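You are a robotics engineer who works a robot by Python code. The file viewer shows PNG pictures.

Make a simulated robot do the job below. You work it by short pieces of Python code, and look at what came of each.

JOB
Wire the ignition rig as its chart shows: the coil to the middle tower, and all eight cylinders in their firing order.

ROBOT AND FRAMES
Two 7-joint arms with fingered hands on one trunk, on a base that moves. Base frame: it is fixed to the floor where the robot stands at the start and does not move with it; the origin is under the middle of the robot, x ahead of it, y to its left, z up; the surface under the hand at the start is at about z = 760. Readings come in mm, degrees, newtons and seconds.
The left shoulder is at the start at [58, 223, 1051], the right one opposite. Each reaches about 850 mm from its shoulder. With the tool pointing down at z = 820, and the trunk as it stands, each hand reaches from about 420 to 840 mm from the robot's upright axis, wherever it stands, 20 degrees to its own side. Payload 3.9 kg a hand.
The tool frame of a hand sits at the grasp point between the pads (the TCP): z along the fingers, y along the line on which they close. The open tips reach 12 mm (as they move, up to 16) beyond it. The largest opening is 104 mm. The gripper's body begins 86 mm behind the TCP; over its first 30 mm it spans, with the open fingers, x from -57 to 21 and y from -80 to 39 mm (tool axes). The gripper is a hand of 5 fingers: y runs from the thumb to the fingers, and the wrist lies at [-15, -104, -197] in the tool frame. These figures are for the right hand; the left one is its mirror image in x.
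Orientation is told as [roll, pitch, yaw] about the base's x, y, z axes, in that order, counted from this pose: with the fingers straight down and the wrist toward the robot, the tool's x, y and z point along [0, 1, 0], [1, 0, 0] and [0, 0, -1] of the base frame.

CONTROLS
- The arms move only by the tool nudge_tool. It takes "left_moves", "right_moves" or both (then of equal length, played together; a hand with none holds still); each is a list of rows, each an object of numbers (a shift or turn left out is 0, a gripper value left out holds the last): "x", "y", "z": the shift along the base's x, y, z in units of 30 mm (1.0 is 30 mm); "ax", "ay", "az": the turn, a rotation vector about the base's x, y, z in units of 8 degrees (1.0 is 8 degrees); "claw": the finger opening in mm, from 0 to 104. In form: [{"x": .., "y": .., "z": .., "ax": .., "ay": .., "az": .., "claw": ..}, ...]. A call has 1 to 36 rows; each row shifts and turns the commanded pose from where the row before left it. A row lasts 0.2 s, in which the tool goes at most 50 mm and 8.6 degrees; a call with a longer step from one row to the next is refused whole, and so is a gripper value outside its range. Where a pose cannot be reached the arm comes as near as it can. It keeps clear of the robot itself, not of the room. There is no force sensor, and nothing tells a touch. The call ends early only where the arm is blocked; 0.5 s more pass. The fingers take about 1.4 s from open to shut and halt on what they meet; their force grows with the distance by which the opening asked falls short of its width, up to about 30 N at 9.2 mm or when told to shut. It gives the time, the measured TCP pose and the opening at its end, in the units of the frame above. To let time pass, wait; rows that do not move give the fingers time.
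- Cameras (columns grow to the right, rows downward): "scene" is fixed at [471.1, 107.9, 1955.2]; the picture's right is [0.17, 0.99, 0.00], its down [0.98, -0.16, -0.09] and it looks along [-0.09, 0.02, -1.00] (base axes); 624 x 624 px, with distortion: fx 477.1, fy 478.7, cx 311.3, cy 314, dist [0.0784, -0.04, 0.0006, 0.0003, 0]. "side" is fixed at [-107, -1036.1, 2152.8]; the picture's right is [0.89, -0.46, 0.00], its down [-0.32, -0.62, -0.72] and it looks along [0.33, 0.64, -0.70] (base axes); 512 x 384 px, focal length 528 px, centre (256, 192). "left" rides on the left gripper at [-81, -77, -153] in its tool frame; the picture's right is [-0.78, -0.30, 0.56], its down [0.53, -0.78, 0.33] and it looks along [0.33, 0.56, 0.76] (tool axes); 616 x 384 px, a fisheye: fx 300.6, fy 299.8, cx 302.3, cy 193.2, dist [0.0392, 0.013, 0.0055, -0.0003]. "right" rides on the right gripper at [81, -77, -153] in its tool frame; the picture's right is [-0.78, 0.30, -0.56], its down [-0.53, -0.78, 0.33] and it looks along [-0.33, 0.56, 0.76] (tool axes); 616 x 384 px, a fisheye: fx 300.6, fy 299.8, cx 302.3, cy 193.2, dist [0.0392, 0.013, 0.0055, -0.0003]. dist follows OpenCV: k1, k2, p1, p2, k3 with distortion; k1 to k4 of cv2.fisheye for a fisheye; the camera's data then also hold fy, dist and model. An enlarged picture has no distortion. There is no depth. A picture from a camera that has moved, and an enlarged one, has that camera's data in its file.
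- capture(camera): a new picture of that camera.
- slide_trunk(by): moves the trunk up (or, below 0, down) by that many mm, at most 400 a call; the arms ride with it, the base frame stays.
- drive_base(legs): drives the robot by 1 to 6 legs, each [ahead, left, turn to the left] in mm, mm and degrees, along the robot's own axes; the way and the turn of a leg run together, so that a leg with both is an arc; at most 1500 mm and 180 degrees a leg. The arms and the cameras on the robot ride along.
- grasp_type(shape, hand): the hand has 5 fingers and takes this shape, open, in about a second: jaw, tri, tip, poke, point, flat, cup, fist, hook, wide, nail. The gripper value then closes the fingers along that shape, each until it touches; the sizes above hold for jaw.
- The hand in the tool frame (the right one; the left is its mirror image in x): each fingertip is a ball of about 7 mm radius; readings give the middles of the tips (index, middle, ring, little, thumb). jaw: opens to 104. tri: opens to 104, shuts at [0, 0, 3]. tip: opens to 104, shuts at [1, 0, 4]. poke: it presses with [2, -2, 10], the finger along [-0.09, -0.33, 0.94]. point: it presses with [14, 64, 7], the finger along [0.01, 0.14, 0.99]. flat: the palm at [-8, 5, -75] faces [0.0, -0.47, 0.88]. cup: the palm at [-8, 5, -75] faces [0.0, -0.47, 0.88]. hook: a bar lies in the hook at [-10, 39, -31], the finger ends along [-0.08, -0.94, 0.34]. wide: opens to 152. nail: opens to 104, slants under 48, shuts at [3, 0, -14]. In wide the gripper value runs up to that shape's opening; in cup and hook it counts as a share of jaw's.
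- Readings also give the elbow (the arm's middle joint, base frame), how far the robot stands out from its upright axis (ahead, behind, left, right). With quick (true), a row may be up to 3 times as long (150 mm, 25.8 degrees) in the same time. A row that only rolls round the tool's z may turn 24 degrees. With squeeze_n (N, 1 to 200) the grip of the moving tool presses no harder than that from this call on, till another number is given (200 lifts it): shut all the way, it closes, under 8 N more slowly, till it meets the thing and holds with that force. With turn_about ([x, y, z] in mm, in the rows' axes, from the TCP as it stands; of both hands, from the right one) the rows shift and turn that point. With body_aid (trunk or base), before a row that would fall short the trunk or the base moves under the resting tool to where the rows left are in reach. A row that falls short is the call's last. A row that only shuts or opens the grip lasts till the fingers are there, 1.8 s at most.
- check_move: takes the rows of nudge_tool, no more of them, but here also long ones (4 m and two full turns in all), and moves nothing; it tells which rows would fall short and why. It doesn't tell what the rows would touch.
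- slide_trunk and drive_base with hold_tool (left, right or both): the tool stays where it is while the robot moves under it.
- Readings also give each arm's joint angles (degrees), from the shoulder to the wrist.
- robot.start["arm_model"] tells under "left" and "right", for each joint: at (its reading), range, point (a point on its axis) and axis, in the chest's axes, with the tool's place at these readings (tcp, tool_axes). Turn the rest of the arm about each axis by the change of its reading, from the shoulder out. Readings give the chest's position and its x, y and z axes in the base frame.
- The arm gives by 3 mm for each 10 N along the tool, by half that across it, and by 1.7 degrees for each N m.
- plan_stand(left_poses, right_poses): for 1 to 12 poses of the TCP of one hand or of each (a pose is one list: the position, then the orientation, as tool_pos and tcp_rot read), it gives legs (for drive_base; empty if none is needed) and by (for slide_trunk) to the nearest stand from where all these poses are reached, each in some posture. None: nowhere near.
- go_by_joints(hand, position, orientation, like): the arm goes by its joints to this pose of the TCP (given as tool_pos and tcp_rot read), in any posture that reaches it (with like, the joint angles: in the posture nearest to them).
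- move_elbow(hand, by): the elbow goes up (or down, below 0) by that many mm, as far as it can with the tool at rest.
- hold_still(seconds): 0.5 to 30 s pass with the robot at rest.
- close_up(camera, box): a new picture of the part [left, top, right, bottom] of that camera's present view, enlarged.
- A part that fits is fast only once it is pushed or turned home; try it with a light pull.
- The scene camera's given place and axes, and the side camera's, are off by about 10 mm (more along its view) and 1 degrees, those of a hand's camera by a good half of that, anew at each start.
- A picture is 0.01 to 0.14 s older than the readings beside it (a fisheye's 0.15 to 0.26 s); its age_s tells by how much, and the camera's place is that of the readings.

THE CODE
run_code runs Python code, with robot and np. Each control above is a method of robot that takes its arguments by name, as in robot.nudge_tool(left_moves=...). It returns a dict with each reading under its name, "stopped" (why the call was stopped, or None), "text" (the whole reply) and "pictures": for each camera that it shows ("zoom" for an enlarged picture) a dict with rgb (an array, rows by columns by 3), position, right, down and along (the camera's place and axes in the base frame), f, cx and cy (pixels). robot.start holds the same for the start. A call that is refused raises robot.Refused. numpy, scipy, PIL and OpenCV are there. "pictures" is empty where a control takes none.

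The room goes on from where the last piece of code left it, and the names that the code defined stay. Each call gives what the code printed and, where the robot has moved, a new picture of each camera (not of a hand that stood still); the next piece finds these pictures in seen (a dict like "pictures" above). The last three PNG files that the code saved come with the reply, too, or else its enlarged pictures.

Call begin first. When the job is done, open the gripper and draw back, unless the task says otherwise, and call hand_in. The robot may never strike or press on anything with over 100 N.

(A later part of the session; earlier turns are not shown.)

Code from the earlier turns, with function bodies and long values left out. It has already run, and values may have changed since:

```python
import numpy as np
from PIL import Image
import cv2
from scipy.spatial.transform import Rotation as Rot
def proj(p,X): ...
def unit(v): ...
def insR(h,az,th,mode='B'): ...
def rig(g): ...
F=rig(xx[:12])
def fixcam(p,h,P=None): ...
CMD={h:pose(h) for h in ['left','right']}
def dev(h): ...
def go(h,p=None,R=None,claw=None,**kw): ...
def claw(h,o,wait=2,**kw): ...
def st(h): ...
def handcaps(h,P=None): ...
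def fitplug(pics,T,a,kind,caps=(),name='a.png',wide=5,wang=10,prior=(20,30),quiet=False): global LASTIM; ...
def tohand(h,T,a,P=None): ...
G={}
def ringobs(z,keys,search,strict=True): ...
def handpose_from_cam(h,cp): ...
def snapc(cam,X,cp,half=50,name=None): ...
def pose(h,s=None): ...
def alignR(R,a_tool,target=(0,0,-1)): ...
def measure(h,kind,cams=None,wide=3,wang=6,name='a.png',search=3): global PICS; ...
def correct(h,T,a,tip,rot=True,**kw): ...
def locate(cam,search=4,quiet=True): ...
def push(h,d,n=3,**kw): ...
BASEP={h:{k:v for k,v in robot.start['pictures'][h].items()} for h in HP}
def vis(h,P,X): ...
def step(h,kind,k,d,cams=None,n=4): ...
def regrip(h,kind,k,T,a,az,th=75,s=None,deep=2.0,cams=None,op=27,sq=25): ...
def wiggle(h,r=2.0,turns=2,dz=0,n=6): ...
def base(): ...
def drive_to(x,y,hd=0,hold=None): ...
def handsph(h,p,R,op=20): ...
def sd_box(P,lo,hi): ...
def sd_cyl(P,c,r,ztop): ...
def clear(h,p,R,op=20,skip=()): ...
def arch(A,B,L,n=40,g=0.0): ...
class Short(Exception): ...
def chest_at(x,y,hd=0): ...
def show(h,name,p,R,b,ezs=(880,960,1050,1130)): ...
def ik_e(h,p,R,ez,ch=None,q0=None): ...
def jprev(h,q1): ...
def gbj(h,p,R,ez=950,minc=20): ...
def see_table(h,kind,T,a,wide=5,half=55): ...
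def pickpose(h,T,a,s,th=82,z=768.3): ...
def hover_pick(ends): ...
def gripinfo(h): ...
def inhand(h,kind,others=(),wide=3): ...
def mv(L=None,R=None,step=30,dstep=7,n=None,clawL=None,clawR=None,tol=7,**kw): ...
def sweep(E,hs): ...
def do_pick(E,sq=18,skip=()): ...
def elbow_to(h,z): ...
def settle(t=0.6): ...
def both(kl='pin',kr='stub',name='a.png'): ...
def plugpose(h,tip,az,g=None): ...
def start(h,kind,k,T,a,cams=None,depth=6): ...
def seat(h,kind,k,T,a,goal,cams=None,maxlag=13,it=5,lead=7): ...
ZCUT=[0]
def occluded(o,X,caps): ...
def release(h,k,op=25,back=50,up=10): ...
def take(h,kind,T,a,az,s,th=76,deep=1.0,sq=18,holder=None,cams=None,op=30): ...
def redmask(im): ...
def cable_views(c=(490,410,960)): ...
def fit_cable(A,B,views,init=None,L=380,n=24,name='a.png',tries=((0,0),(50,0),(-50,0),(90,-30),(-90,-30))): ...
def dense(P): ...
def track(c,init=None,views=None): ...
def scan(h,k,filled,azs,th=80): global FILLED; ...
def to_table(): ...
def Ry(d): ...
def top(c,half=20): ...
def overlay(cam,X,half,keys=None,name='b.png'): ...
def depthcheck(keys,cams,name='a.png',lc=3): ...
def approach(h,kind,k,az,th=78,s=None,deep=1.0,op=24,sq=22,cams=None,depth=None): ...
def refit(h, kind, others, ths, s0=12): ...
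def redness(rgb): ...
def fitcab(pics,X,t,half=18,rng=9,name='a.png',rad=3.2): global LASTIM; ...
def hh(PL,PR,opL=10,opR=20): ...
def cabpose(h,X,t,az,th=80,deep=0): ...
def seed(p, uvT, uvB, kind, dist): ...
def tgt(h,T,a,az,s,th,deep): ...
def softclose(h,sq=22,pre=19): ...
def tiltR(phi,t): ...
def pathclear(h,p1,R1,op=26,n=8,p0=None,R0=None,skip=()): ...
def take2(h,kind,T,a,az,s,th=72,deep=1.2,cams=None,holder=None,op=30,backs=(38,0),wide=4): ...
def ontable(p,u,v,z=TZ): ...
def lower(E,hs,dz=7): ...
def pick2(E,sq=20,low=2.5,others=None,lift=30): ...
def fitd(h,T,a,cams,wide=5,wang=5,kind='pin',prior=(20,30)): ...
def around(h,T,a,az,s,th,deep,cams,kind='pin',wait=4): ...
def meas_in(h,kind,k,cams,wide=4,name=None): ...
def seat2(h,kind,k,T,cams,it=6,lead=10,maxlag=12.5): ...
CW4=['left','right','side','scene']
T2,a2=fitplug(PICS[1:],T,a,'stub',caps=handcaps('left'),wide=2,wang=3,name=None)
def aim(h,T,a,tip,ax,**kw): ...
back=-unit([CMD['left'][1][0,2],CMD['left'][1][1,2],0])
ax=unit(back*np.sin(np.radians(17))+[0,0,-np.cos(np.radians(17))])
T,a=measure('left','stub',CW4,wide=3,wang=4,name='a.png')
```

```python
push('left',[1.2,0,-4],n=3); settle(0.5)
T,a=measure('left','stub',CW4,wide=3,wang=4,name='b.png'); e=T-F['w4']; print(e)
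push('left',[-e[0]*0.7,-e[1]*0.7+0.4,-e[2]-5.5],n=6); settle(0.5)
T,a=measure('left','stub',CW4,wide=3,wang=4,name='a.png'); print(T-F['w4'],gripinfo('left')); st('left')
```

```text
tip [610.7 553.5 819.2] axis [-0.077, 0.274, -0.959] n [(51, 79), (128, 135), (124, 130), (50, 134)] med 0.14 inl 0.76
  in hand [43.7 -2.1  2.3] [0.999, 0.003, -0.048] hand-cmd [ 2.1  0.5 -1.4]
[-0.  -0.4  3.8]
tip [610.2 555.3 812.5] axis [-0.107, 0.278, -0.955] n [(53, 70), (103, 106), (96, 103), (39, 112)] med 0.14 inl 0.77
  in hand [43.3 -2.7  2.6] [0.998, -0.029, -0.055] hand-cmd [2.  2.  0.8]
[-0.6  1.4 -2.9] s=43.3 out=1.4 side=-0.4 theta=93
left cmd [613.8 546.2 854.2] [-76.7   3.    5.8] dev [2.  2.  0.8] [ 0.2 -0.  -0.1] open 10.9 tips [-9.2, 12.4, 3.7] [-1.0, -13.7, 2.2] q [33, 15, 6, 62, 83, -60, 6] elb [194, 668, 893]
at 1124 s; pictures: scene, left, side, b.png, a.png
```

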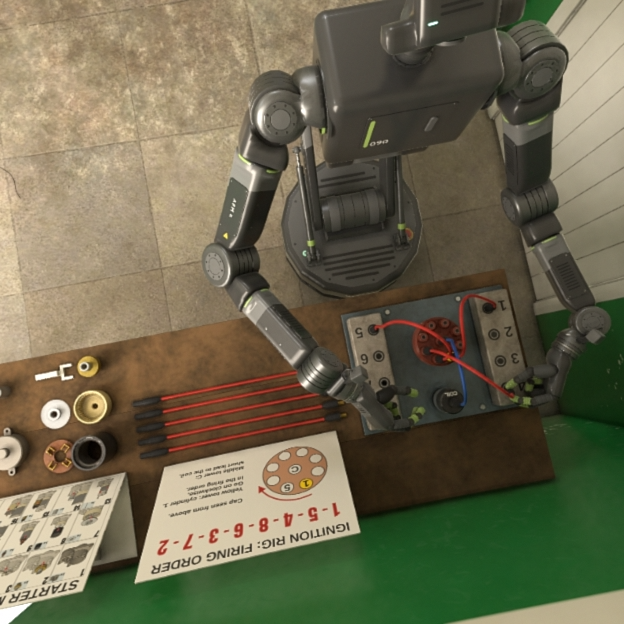

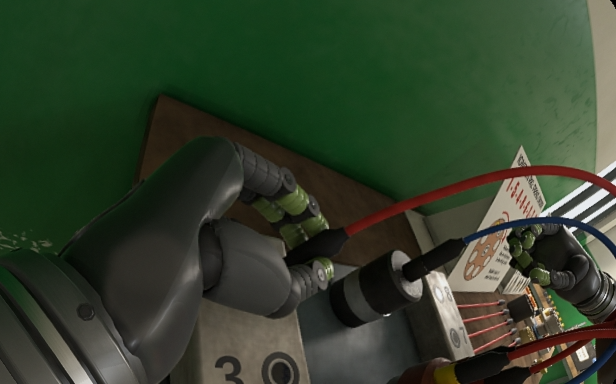

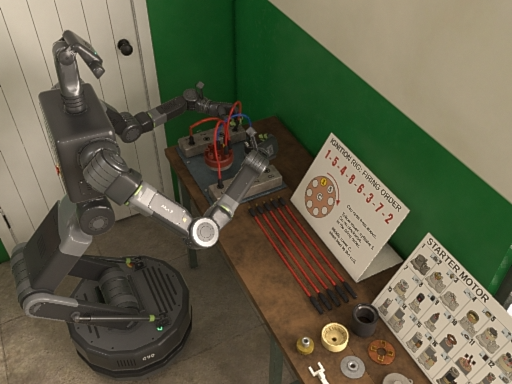

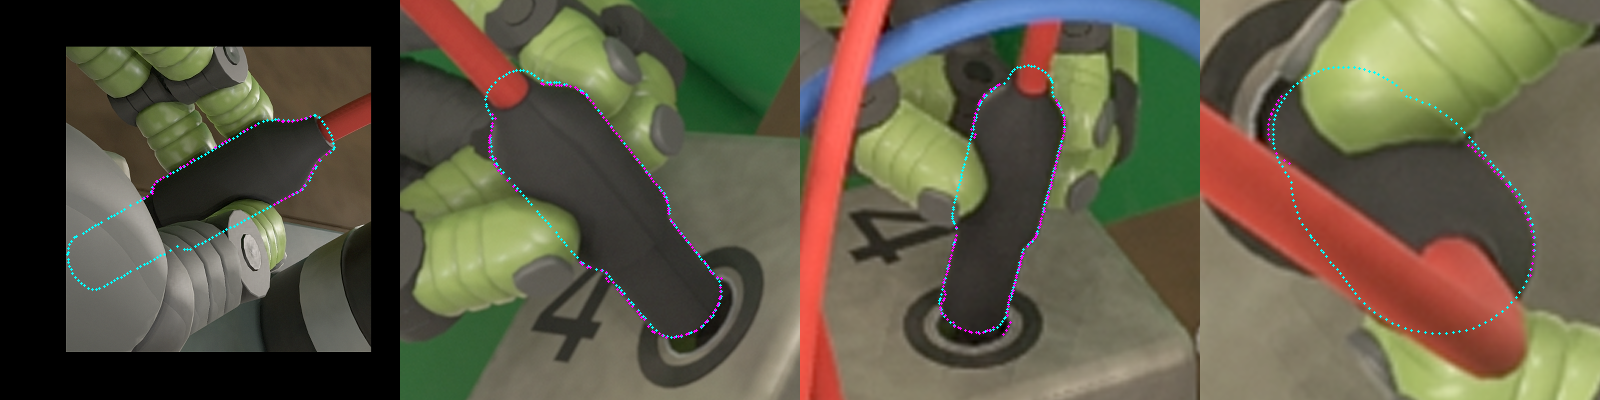

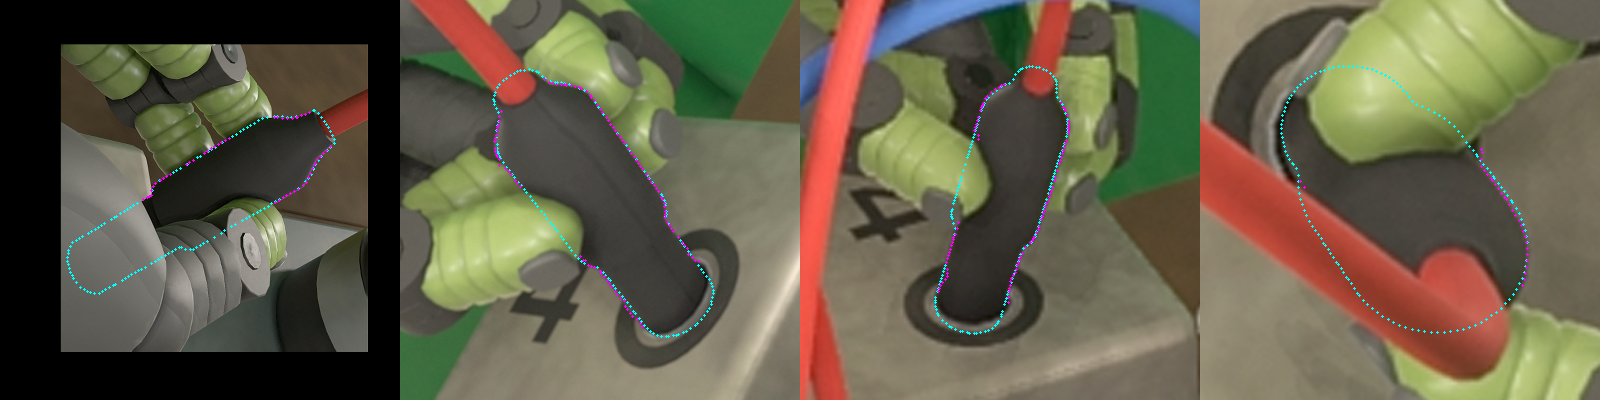

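```python
claw('left',0,squeeze_n=9,wait=1)
push('left',[-2,3,-3.5],n=4); settle(0.5)
T,a=measure('left','stub',CW4,wide=3,wang=6,name=None); print(T-F['w4'],gripinfo('left'),dev('left')[0]); i1=LASTIM
if (F['w4']-T)[2]>3.5:
    push('left',[a[0]*25,a[1]*25,-1.5],n=5); settle(0.5)
    G['left']=tohand('left',T,unit(a*[0.45,0.45,1]))
    T,a=measure('left','stub',CW4,wide=3,wang=7,name=None); print(T-F['w4'],gripinfo('left'),dev('left')[0])
Image.fromarray(np.vstack([i1,LASTIM])).save('a.png')
```

```text
left opening 10.9 [-7.5, 12.3, 3.3] [0.1, -15.5, 3.3]
tip [610.2 554.2 808.9] axis [-0.053, 0.22, -0.974] n [(27, 69), (96, 99), (97, 101), (69, 106)] med 0.16 inl 0.7
  in hand [45.3 -1.1  6.7] [1.0, 0.013, 0.012] hand-cmd [1.9 1.2 3.7]
[-0.6  0.3 -6.5] s=45.3 out=2.5 side=-0.6 theta=89 [1.6 0.6 4. ]
tip [610.9 554.5 808.3] axis [-0.005, 0.159, -0.987] n [(49, 74), (99, 103), (100, 105), (40, 108)] med 0.16 inl 0.72
  in hand [43.8  0.9  8.9] [0.995, 0.055, 0.08] hand-cmd [ 1.7 -1.8  3.8]
[ 0.1  0.6 -7.1] s=44.1 out=1.8 side=-0.6 theta=85 [ 1.8 -1.9  3.8]
at 1128 s; pictures: scene, left, side, a.png
```

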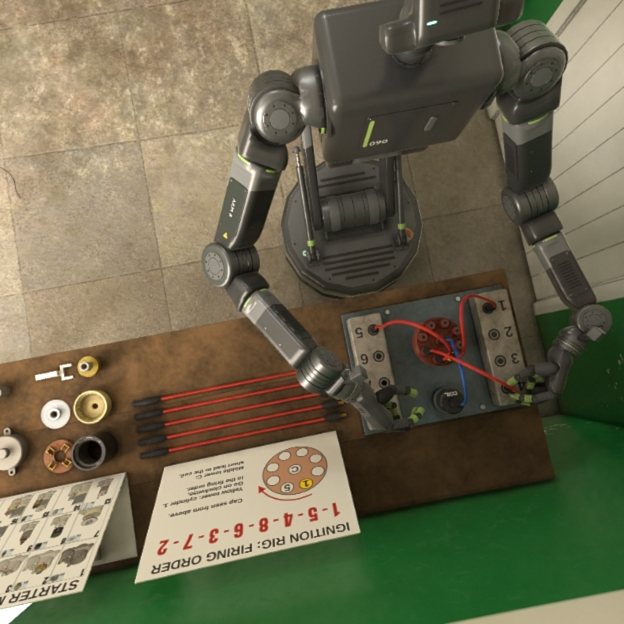

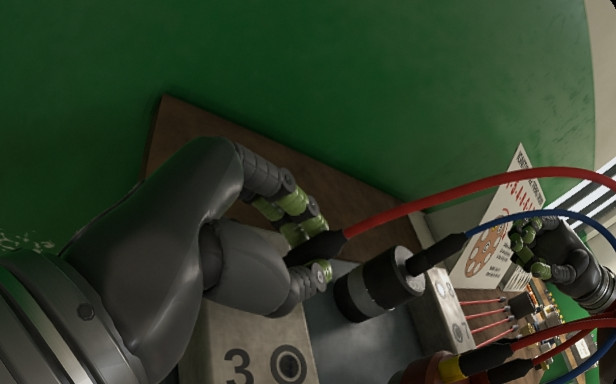

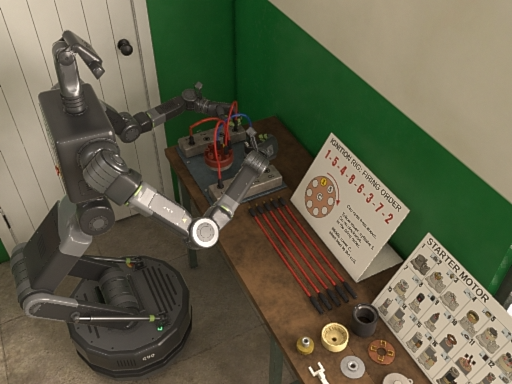

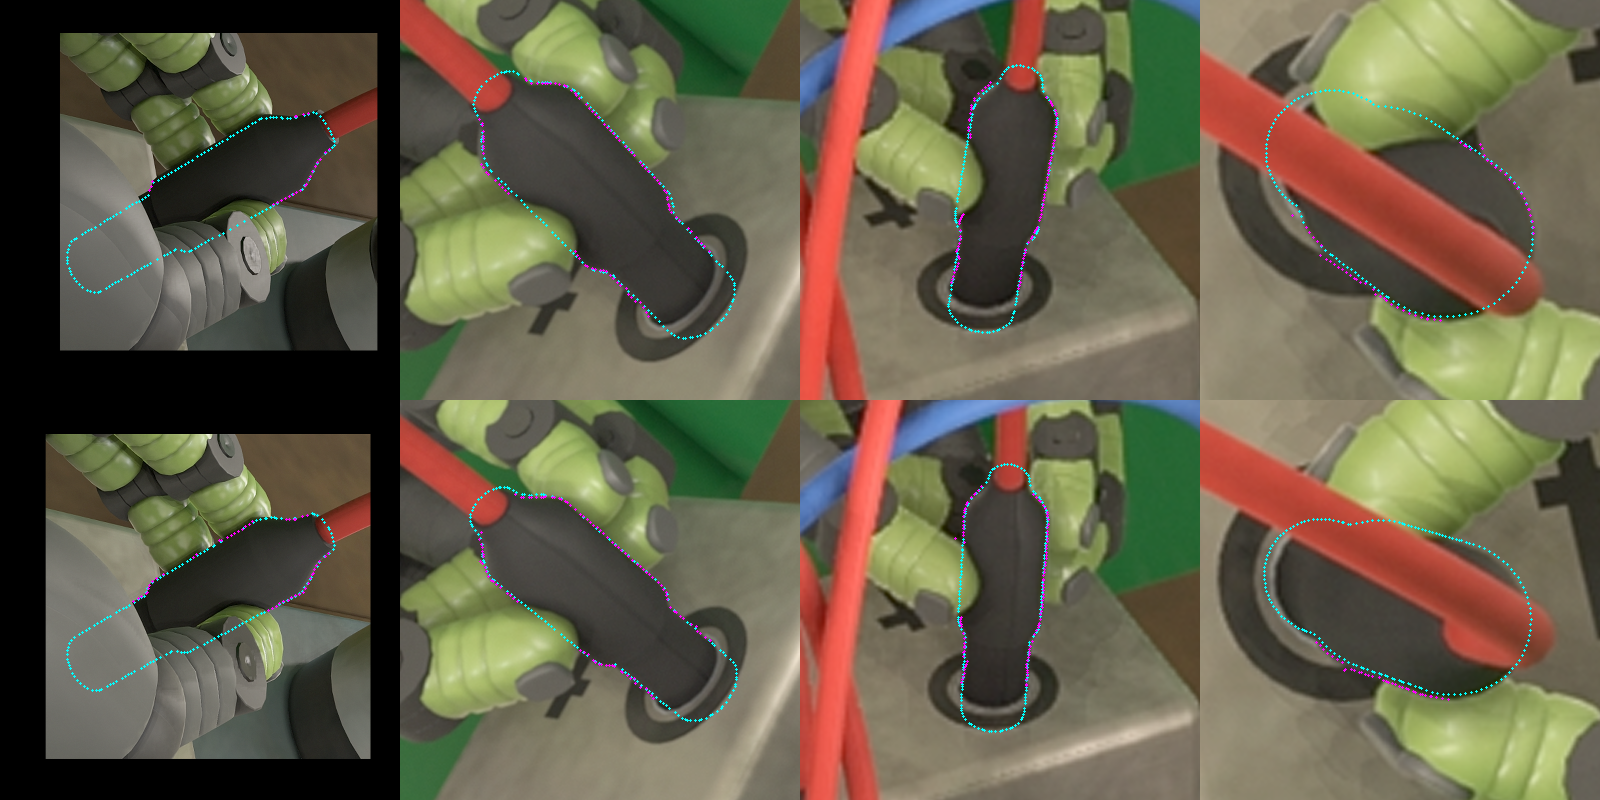

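```python
p,R=CMD['left']; Rn=Rot.from_rotvec(R[:,1]*np.radians(5)).as_matrix()@R
if Rn[2,2]>R[2,2]: Rn=Rot.from_rotvec(-R[:,1]*np.radians(5)).as_matrix()@R
go('left',p+[0,7.5,-0.5],Rn,n=8,tol=9); settle(0.5)
G['left']=tohand('left',T,unit(a*[0.2,0.2,1]))
T,a=measure('left','stub',CW4,wide=3,wang=7,name=None); print(T-F['w4'],gripinfo('left'),dev('left')[0]); i1=LASTIM
claw('left',0,squeeze_n=18,wait=1)
push('left',[a[0]*40,a[1]*40,-2],n=3); wiggle('left',1.5,1,dz=3); settle(0.5)
T,a=measure('left','stub',CW4,wide=3,wang=5,name=None); print(T-F['w4'],gripinfo('left'),dev('left')[0])
Image.fromarray(np.vstack([i1,LASTIM])).save('a.png')
```

```text
tip [611.3 553.7 803.8] axis [0.007, -0.048, -0.999] n [(62, 75), (95, 97), (108, 113), (58, 84)] med 0.19 inl 0.72
  in hand [39.8  0.7 21.6] [0.932, 0.057, 0.357] hand-cmd [ 1.7 -0.3 -0.3]
[  0.5  -0.2 -11.5] s=43.6 out=2.6 side=-0.8 theta=69 [ 1.9 -0.5 -0.2]
left opening 11.1 [-8.0, 12.7, 4.5] [-0.3, -14.1, 2.9]
tip [611.3 553.4 798.9] axis [0.012, -0.04, -0.999] n [(48, 70), (88, 88), (95, 101), (64, 84)] med 0.17 inl 0.74
  in hand [39.9  1.1 21.4] [0.934, 0.055, 0.353] hand-cmd [ 0.8  0.9 -0.1]
[  0.5  -0.5 -16.4] s=43.7 out=2.5 side=-0.3 theta=69 [ 0.6  1.5 -0.5]
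at 1134 s; pictures: scene, left, side, a.png
```

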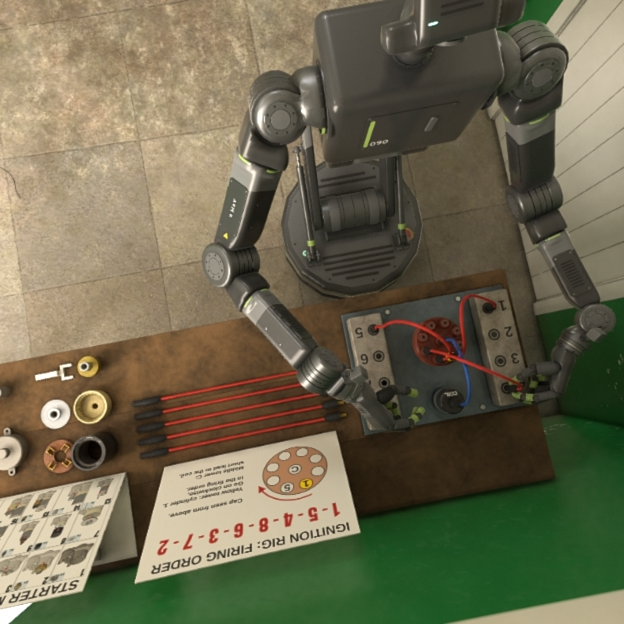

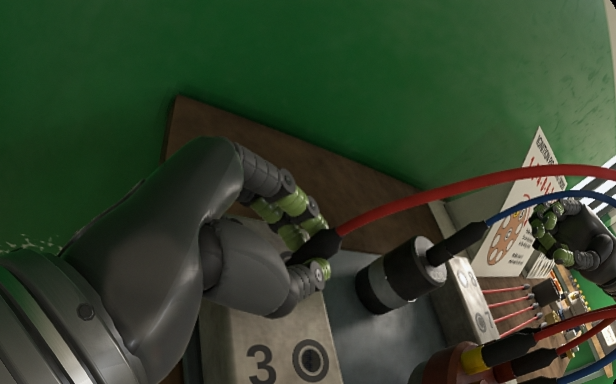

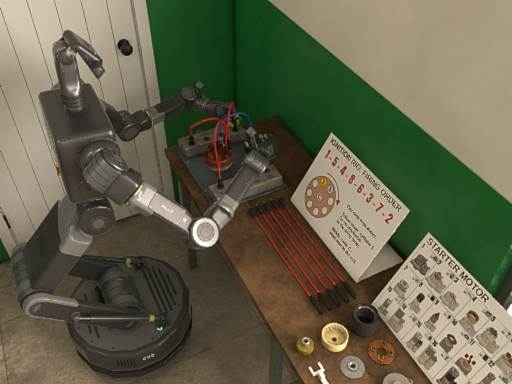

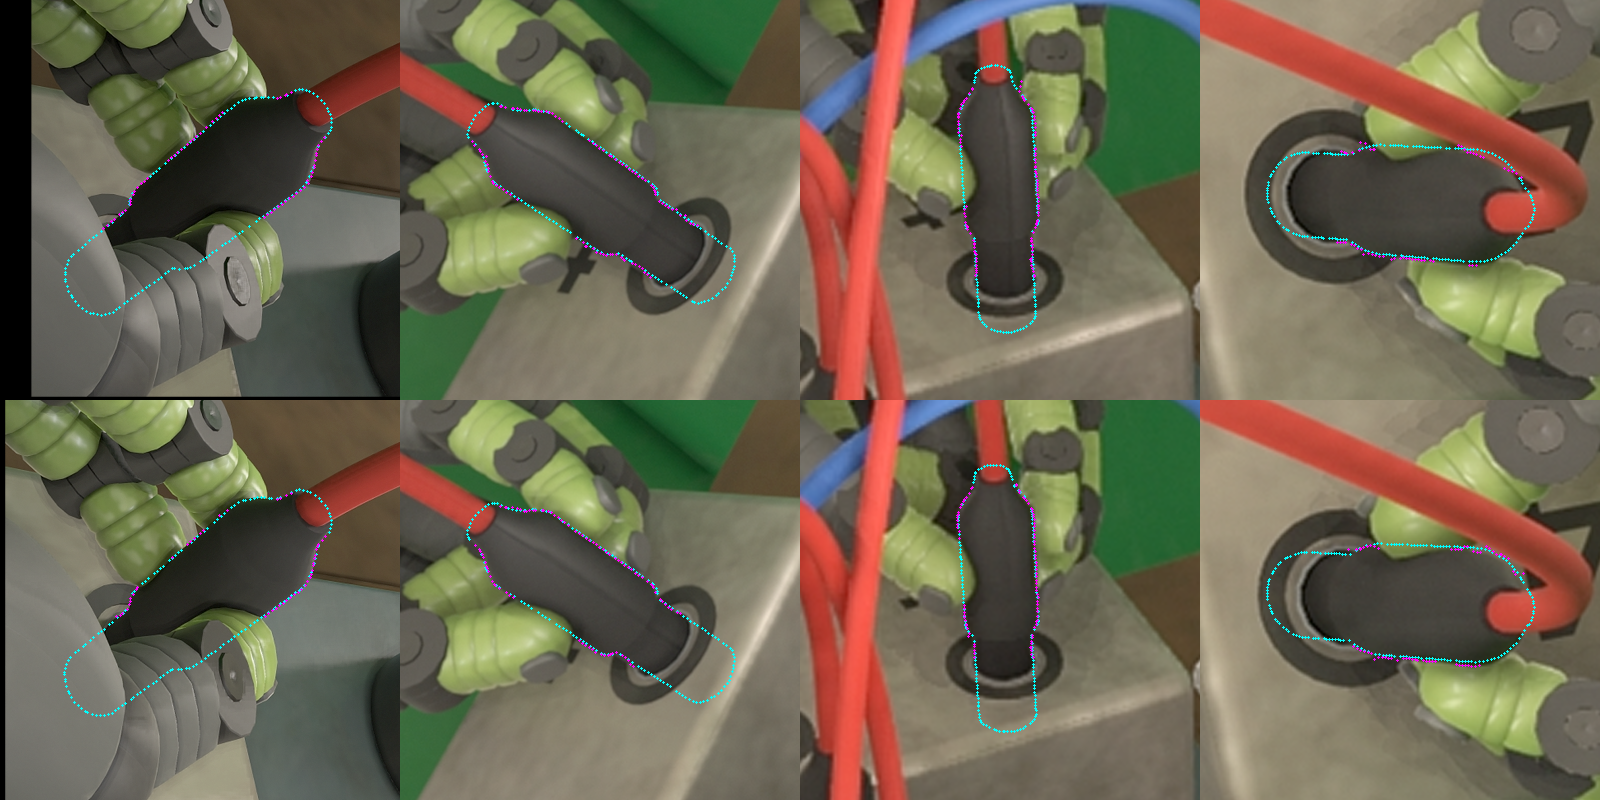

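```python
T,a=regrip('left','stub','w4',T,a,-85,th=66,s=47,deep=1.5,cams=CW4,op=26,sq=25); print(gripinfo('left'))
T,a=seat2('left','stub','w4',T,CW4,it=6)
```

```text
left opening 27.5 [-9.6, 20.1, 3.8] [1.2, -21.2, 2.9]
left opening 13.2 [-8.8, 11.0, 3.9] [0.4, -13.9, 1.6]
tip [611.2 553.7 798.3] axis [0.033, 0.002, -0.999] n [(58, 74), (68, 77), (80, 86), (48, 71)] med 0.16 inl 0.64
  in hand [40.4 -0.8 21.2] [0.913, 0.031, 0.407] hand-cmd [ 0.2  1.5 -2.9]
>>> err [  0.4  -0.2 -17.1] lag [ 0.2  1.6 -3.2]
s=44.1 out=-0.3 side=-1.1 theta=66
>>> depth 19.6 xy [ 0.2 -0.4] score 0.54 hand z 21.9 lag [1.9 3.4 4.3] open 9.8 s=40.1 out=0.9 side=-1.1 theta=66
>>> depth 25.1 xy [ 0.4 -0.3] score 0.53 hand z 16.2 lag [ 2.3  3.4 12.3] open 11.0 s=39.8 out=1.8 side=-0.8 theta=65
>>> depth 25.3 xy [ 0.4 -0.2] score 0.54 hand z 15.4 lag [ 2.7  3.5 15.4] open 11.1 s=39.1 out=1.6 side=-1.1 theta=65
>>> depth 25.4 xy [ 0.4 -0.3] score 0.54 hand z 15.2 lag [ 2.4  4.2 15.6] open 11.4 s=39.0 out=1.6 side=-1.3 theta=65
>>> depth 25.5 xy [ 0.6 -0.4] score 0.52 hand z 15.2 lag [ 2.4  4.3 16.1] open 11.4 s=39.2 out=1.8 side=-1.3 theta=65
>>> depth 25.5 xy [ 0.6 -0.3] score 0.54 hand z 15.0 lag [ 2.5  4.3 16. ] open 11.5 s=39.0 out=1.8 side=-1.4 theta=65
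>>> depth 25.5 xy [ 0.9 -0.3] score 0.49 hand z 16.4 lag [2.2 4.  2.1] open 11.0 s=40.4 out=2.0 side=-1.1 theta=65
NOT CONFIRMED
at 1165 s; pictures: scene, left, side, b.png
```

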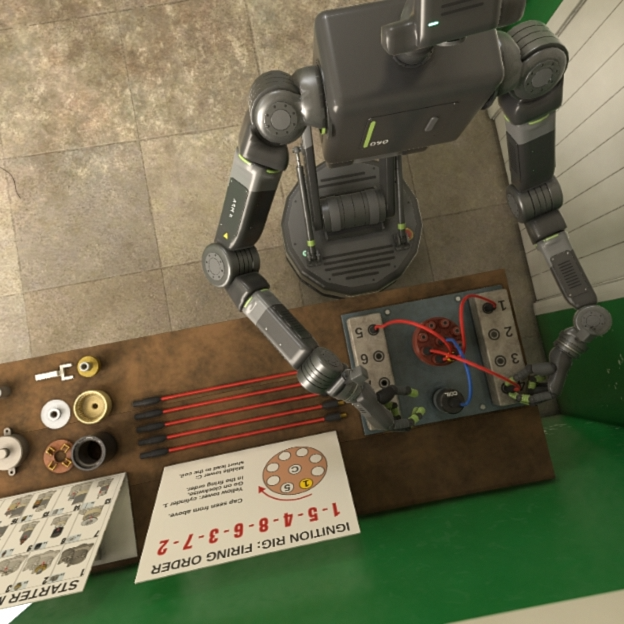

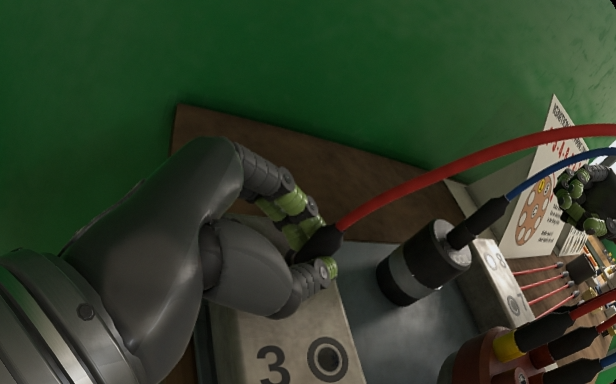

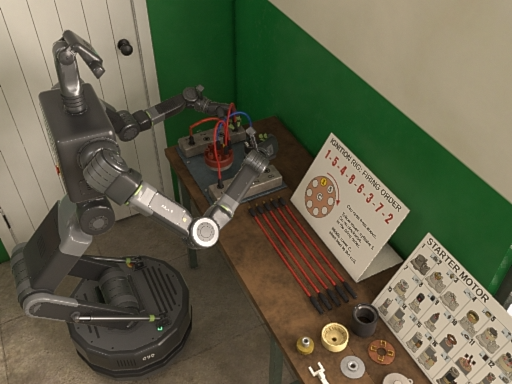

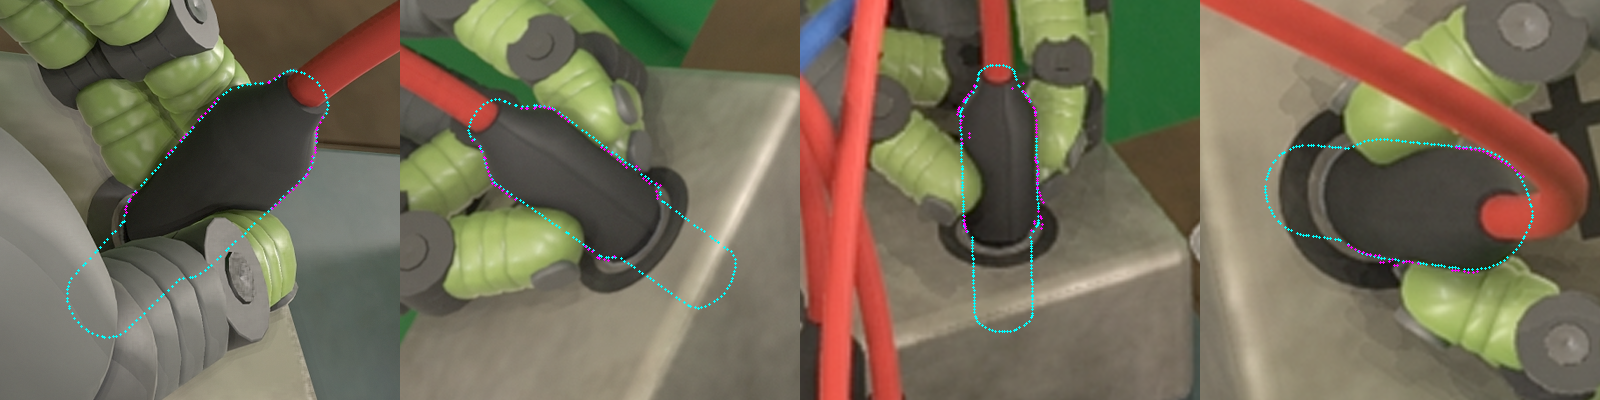

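```python
def regrip2(h,kind,k,T,az,th,s,cams,deep=1.5,op=26,sq=25):
    lag=dev(h)[0][2]
    if lag>2: push(h,[0,0,lag-1],n=3)
    claw(h,op,wait=1); a=np.array([0,0,-1.]); T=np.r_[F[k][:2],T[2]]
    p,R=tgt(h,T,a,az,s,th,deep)
    go(h,p-0.7*dev(h)[0]*[1,1,0]+[0,0,1],R,step=4,dstep=3); settle(0.5)
    for i in range(2):
        P=handpose_from_cam(h,locate(h,3)); e=P[0]-p
        if np.linalg.norm(e)<1.4: break
        push(h,-e*0.9,n=2); settle(0.5)
    else: P=handpose_from_cam(h,locate(h,3))
    G[h]=tohand(h,T,a,P); print('before close',gripinfo(h)); claw(h,0,squeeze_n=sq,wait=1); settle(0.5)
    return meas_in(h,kind,k,cams)
T,a=regrip2('left','stub','w4',T,-85,68,49.5,CW4,deep=2,sq=28)
T,a=seat2('left','stub','w4',T,CW4,it=4)
```

```text
left opening 24.9 [-8.5, 19.1, 3.9] [-1.1, -21.2, 2.8]
before close s=49.7 out=-1.3 side=-0.8 theta=67
left opening 8.8 [-10.2, 12.7, 3.3] [-0.3, -12.0, 3.3]
>>> depth 25.8 xy [0.6 0.1] score 0.59 hand z 25.2 lag [-1.2  1.4 -0. ] open 8.3 s=49.7 out=-1.2 side=0.1 theta=68
>>> depth 26.9 xy [ 0.2 -0.2] score 0.50 hand z 21.2 lag [-0.2  0.8  9.2] open 10.2 s=46.8 out=-2.3 side=-0.1 theta=67
>>> depth 28.1 xy [ 0.1 -0.2] score 0.58 hand z 19.2 lag [-0.5  0.5 11.2] open 10.4 s=45.9 out=-2.9 side=-0.4 theta=66
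>>> depth 28.5 xy [0.2 0.4] score 0.57 hand z 19.3 lag [ 1.2  1.3 13.1] open 10.4 s=46.4 out=-2.5 side=-0.4 theta=66
>>> depth 28.8 xy [0.3 0.1] score 0.56 hand z 19.2 lag [ 1.1  1.3 13.1] open 10.4 s=46.6 out=-2.5 side=-0.3 theta=66
>>> depth 28.8 xy [0.2 0.4] score 0.59 hand z 20.1 lag [2.1 1.5 1.8] open 9.9 s=47.5 out=-2.9 side=-0.4 theta=66
HOME
at 1190 s; pictures: scene, left, side, b.png
```

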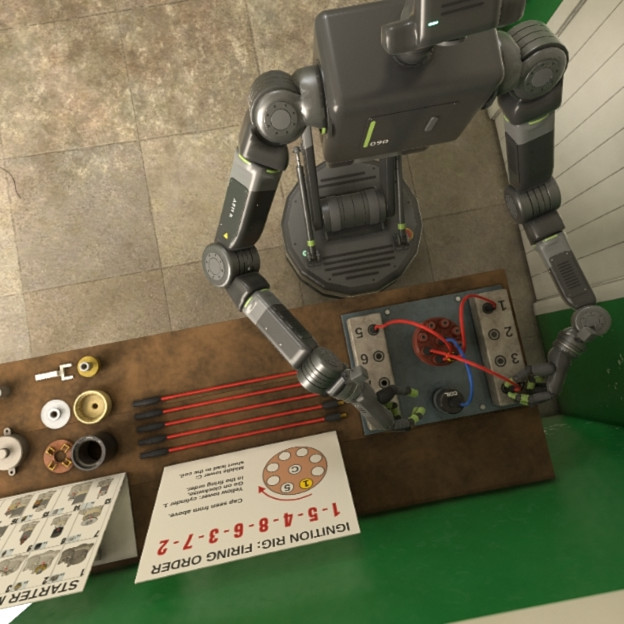

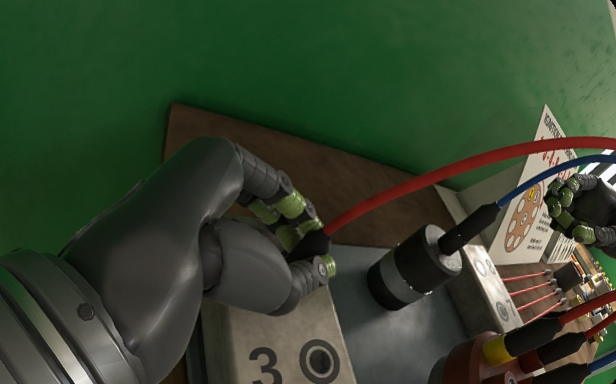

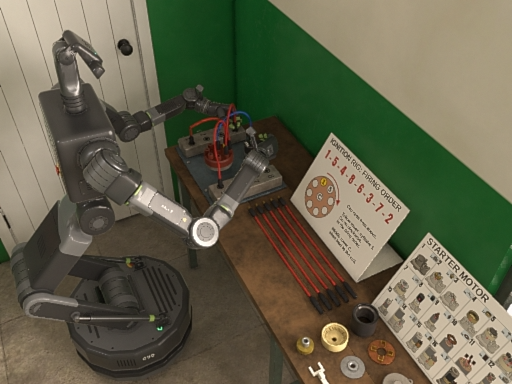

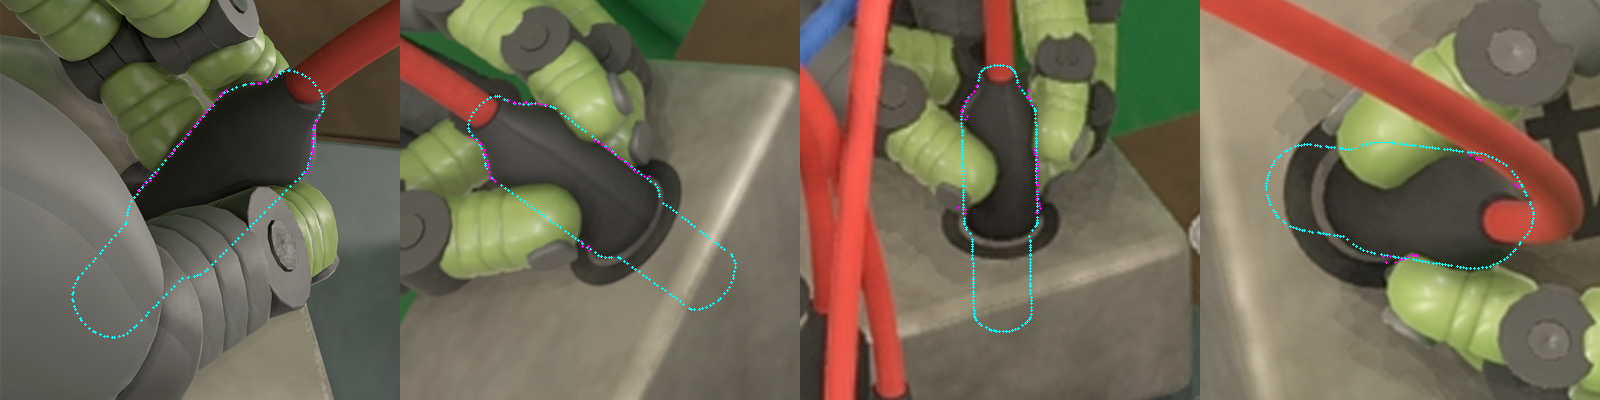

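```python
for i in range(2):
    lag=dev('left')[0]
    push('left',[lag[0]*0.6,lag[1]*0.6,-(13-lag[2])*0.7],n=3); wiggle('left',2.5,3,dz=(13-lag[2])*0.3); settle(0.5)
    T,a=meas_in('left','stub','w4',CW4)
push('left',[0,0,dev('left')[0][2]-1],n=3); settle(0.5)
release('left','w4',op=26,back=55,up=15); ZCUT[0]=0; settle()
depthcheck(['w4','w1','w5'],['left','side','scene'],name='b.png');
```

```text
>>> depth 28.4 xy [0.1 0.1] score 0.58 hand z 18.6 lag [ 0.9  0.3 11.4] open 9.3 s=45.6 out=-2.6 side=-0.8 theta=66
>>> depth 28.5 xy [0.2 0.2] score 0.58 hand z 18.1 lag [ 0.7  0.1 12.6] open 9.0 s=45.2 out=-2.7 side=-1.1 theta=66
left opening 26.5 [-9.0, 19.8, 4.1] [-0.6, -20.8, 3.5]
w4 [('left', 28.3, 'lat', 0.3, 'tilt', 4.7), ('side', 28.5, 'lat', 0.3, 'tilt', 0.8), ('scene', 27.4, 'lat', 0.5, 'tilt', 1.1)]
w1 [('left', 28.4, 'lat', 0.0, 'tilt', 0.0), ('side', 29.1, 'lat', 0.2, 'tilt', 0.5), ('scene', 26.3, 'lat', 0.5, 'tilt', 1.9)]
w5 [('left', 30.2, 'lat', 1.9, 'tilt', 1.4), ('side', 30.1, 'lat', 0.1, 'tilt', 0.3), ('scene', 29.1, 'lat', 0.6, 'tilt', 3.0)]
at 1206 s; pictures: scene, left, side, b.png
```

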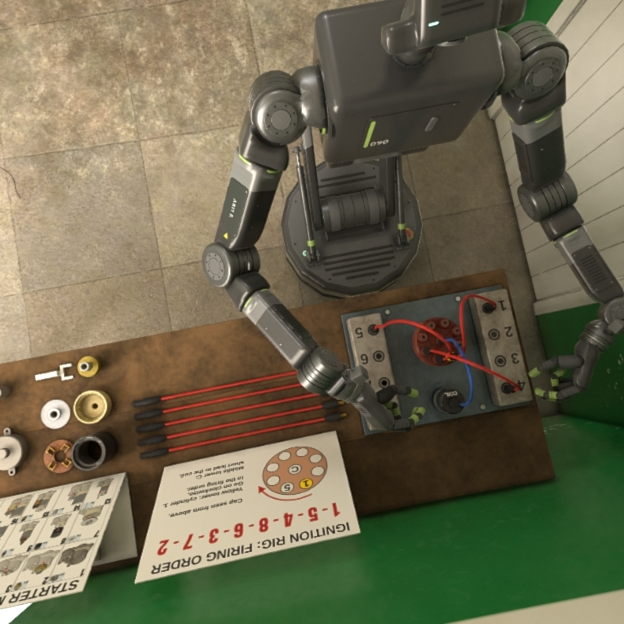

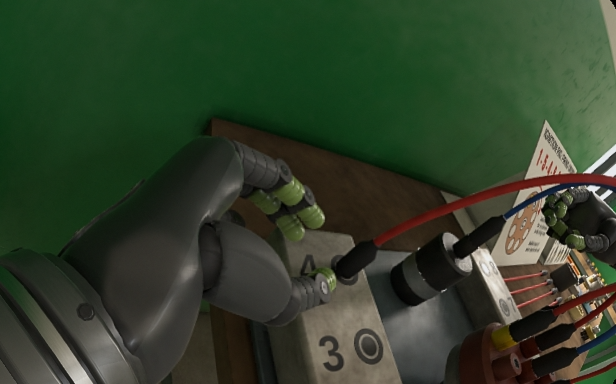

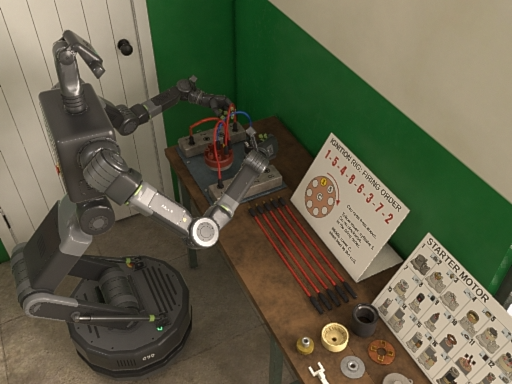

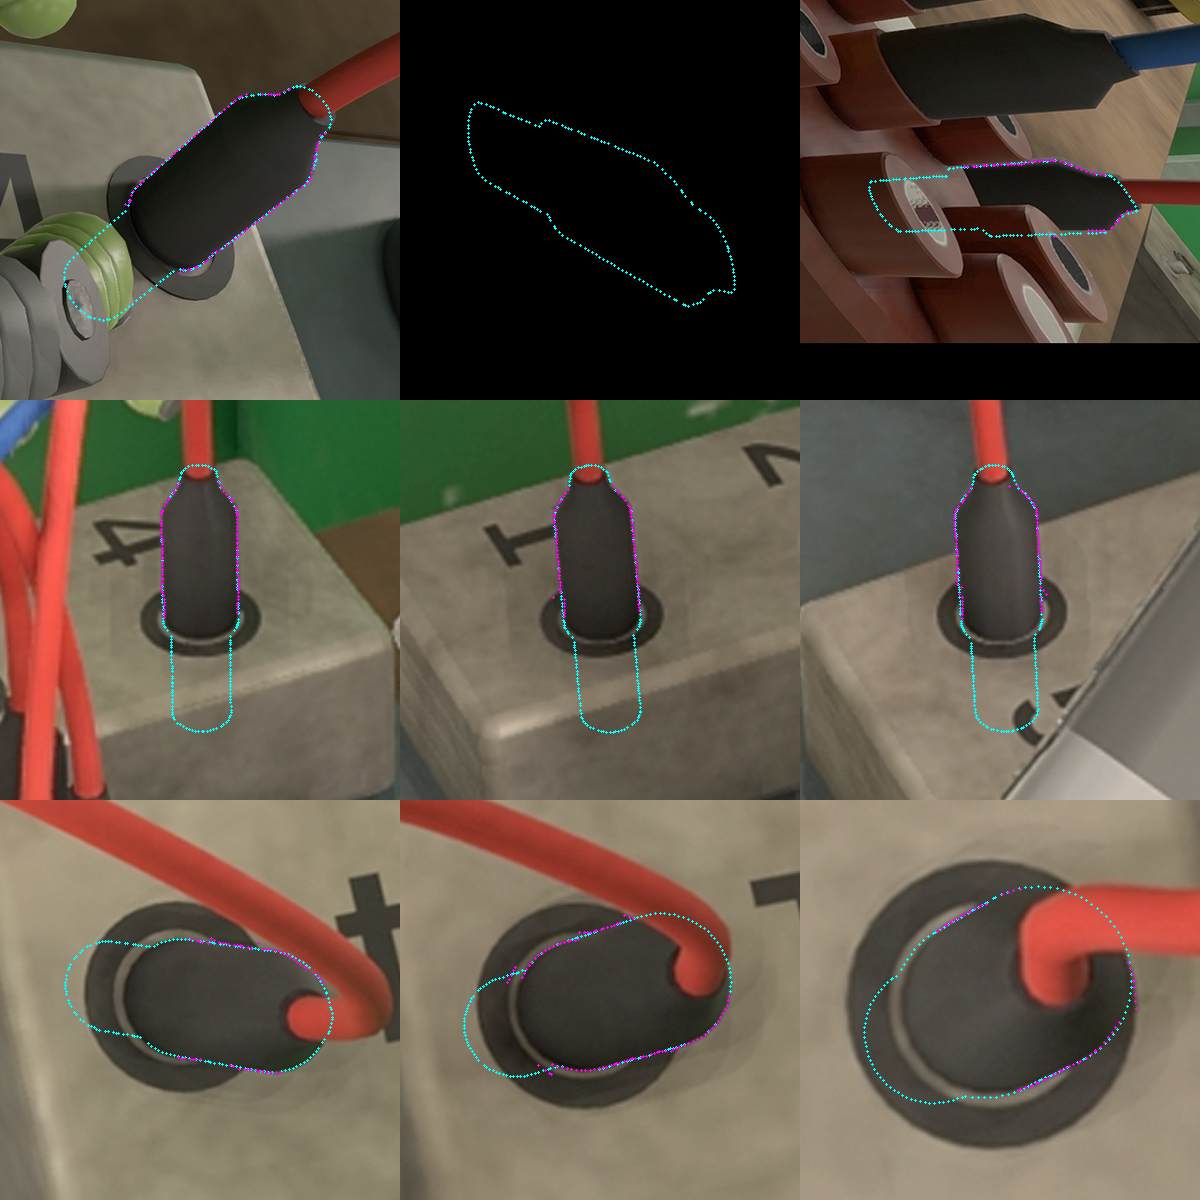

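```python
for P in [([520,670,835],insR('left',-90,95)),([560,660,840],insR('left',-80,100)),([540,650,850],insR('left',-85,105))]:
    P=(np.array(P[0],float),P[1]); b=fixcam(BASEP['left'],'left',P)
    print(np.round(b['position']),[vis('left',P,F[k]) for k in ('w4','w1')],clear('left',*P)); show('left','',*P,base()[:2],ezs=(860,920))
```

```text
[445. 831. 900.] [(array([319. , 208.8]), -3, 334), (array([386.9, 383.2]), 1, 292)] [('headL', 59.7), ('table', 67.6), ('w4', 117.1), ('w1', 124.2)]
left  [30, 19, 31, 44, 94, -90, -11] e0 m25 el[180, 695, 893] | [28, 35, -13, 43, 140, -74, -19] e0 m24 el[154, 766, 920]
[458. 811. 891.] [(array([322.9, 261. ]), -14, 309), (array([384.5, 462. ]), -78, 271)] [('headL', 52.3), ('table', 69.3), ('w4', 92.3), ('w1', 142.0)]
left  [29, 16, 28, 45, 102, -77, -11] e0 m38 el[179, 678, 885] | [29, 35, -23, 45, 158, -61, -25] e0 m6 el[158, 764, 920]
[451. 813. 886.] [(array([292.4, 239.1]), -41, 313), (array([352.7, 434.1]), -50, 271)] [('headL', 46.3), ('table', 63.3), ('w4', 89.4), ('w1', 122.2)]
left  [29, 15, 28, 45, 105, -82, -8] e0 m33 el[175, 676, 883] | [28, 36, -26, 45, 162, -66, -24] e0 m2 el[156, 765, 920]
at 1206 s; pictures: none, as the robot has not moved
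```

```python
def gapview(cam,k,half=14,mm=16,size=500):
    cp=locate(cam,3); z=snapc(cam,F[k]+[0,0,3],cp,half*2); o=np.array(z['position']); d=F[k]-o; ex=unit([d[1],-d[0],0]); ey=np.cross(unit(d),ex); ey=-ey if ey[2]>0 else ey
    g=np.linspace(-mm,mm,size); X=F[k]+[0,0,2]+g[None,:,None]*ex+g[:,None,None]*ey; uv=proj(z,X.reshape(-1,3)).reshape(size,size,2).astype(np.float32)
    im=cv2.remap(np.asarray(z['rgb']),uv[...,0],uv[...,1],cv2.INTER_CUBIC); print(k,'elev',round(np.degrees(np.arcsin(-unit(d)[2]))),'dist',round(np.linalg.norm(d)))
    return np.clip(255*(im/255.)**0.55,0,255).astype(np.uint8)
P=(np.array([565,675,838.]),insR('left',-58,100)); print(vis('left',P,F['w4']),pathclear('left',*P))
go('left',[600,660,860],insR('left',-75,80),step=12); go('left',*P,step=12,dstep=4); settle(); i4=gapview('left','w4')
P=(np.array([420,690,838.]),insR('left',-72,100)); print(vis('left',P,F['w1']),pathclear('left',*P))
go('left',*P,step=15,dstep=4); settle(); i1=gapview('left','w1'); st('left')
Image.fromarray(np.hstack([i4,i1])).save('a.png')
```

```text
(array([347.9, 313.3]), 36, 306) ('headL', 18.6)
w4 elev 14 dist 308
(array([355. , 330.2]), 52, 307) ('headL', 58.7)
w1 elev 14 dist 308
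left cmd [420. 690. 838.] [-100.    0.   18.] dev [-0.4  0.9  1.9] [ 0.3 -0.2 -0.1] open 26.5 tips [-9.0, 19.8, 4.1] [-0.6, -20.8, 3.5] q [-2, 14, 33, 80, 115, -70, -4] elb [16, 672, 840]
at 1214 s; pictures: scene, left, side, a.png
```

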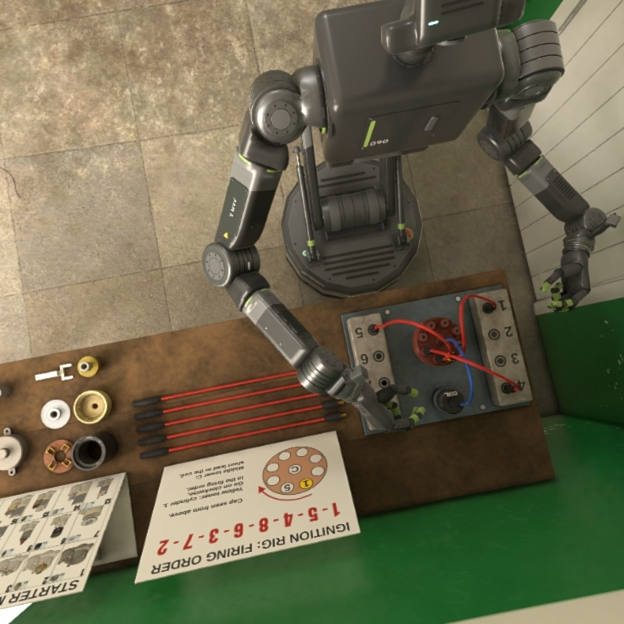

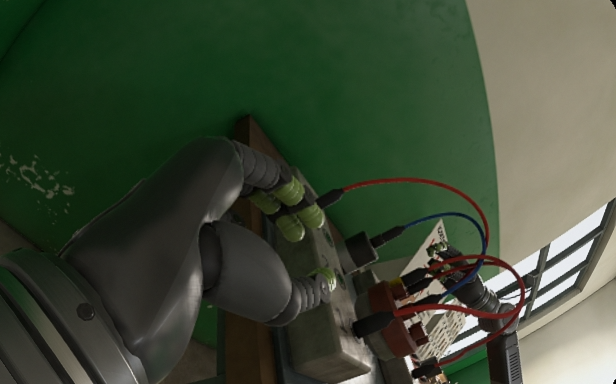

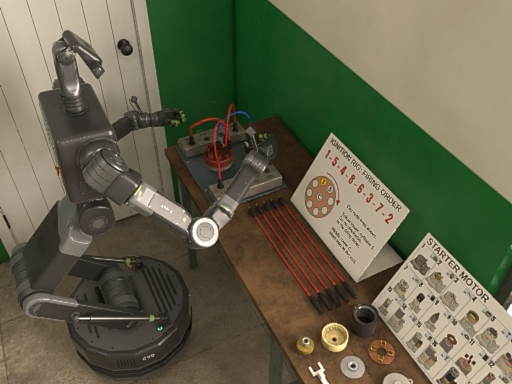

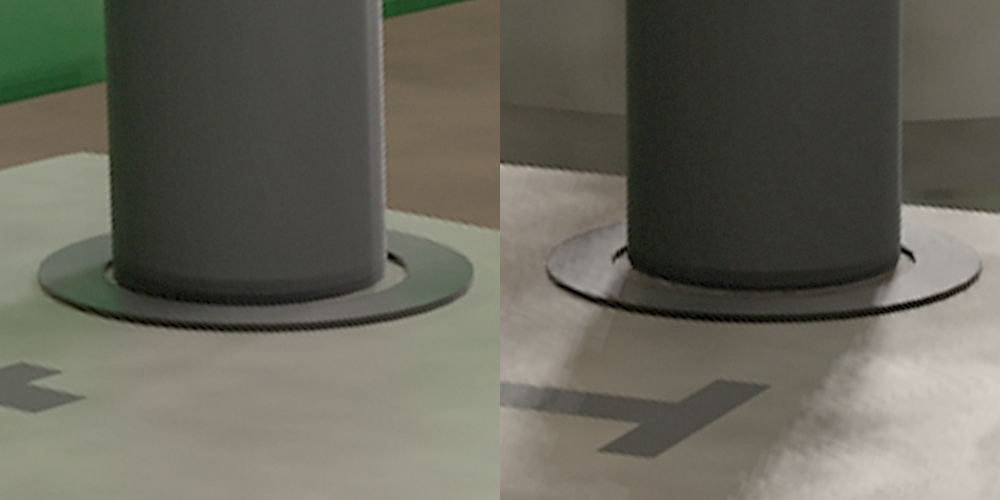

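```python
ZCUT[0]=F['w1'][2]+0.5; C1=['left','side','scene']
T=F['w1']-[0,0,28.4]; a=np.array([0,0,-1.])
p,R=tgt('left',T,a,-85,49.5,68,2); d=-unit([R[0,2],R[1,2],0]); print(pathclear('left',p+d*45+[0,0,5],R,skip=('w1',)))
go('left',p+d*70+[0,0,15],R,step=12,dstep=5); go('left',p+d*25+[0,0,2],R,step=10); settle(0.5)
T,a=regrip2('left','stub','w1',T,-85,68,49.5,C1,deep=2,sq=28)
T,a=seat2('left','stub','w1',T,C1,it=3,lead=10,maxlag=11.5)
release('left','w1',op=26,back=55,up=15); ZCUT[0]=0
go('left',*P,step=15,dstep=4); settle(); i2=gapview('left','w1'); Image.fromarray(np.hstack([i1,i2])).save('a.png')
```

```text
('headL', 9.7)
left opening 26.5 [-9.0, 19.8, 4.1] [-0.6, -20.8, 3.5]
before close s=49.3 out=-0.5 side=-0.6 theta=67
left opening 11.3 [-8.2, 12.3, 4.7] [-1.6, -14.0, 1.8]
>>> depth 27.1 xy [1.2 0.9] score 0.36 hand z 24.4 lag [3.  4.  3.7] open 10.9 s=50.1 out=-2.7 side=-0.7 theta=67
>>> depth 28.7 xy [0.4 0.3] score 0.50 hand z 22.0 lag [1.  2.5 9.1] open 10.0 s=49.3 out=-2.9 side=-0.3 theta=67
>>> depth 28.7 xy [0.8 0. ] score 0.53 hand z 21.5 lag [ 1.3  2.2 10.7] open 11.2 s=48.7 out=-2.9 side=-0.2 theta=66
>>> depth 28.5 xy [ 0.9 -0.2] score 0.49 hand z 22.8 lag [1.9 3.7 1.1] open 10.8 s=49.9 out=-3.1 side=-0.2 theta=66
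HOME
left opening 26.8 [-8.6, 20.1, 3.7] [0.2, -21.7, 2.5]
w1 elev 14 dist 306
at 1241 s; pictures: scene, side, b.png, a.png
```

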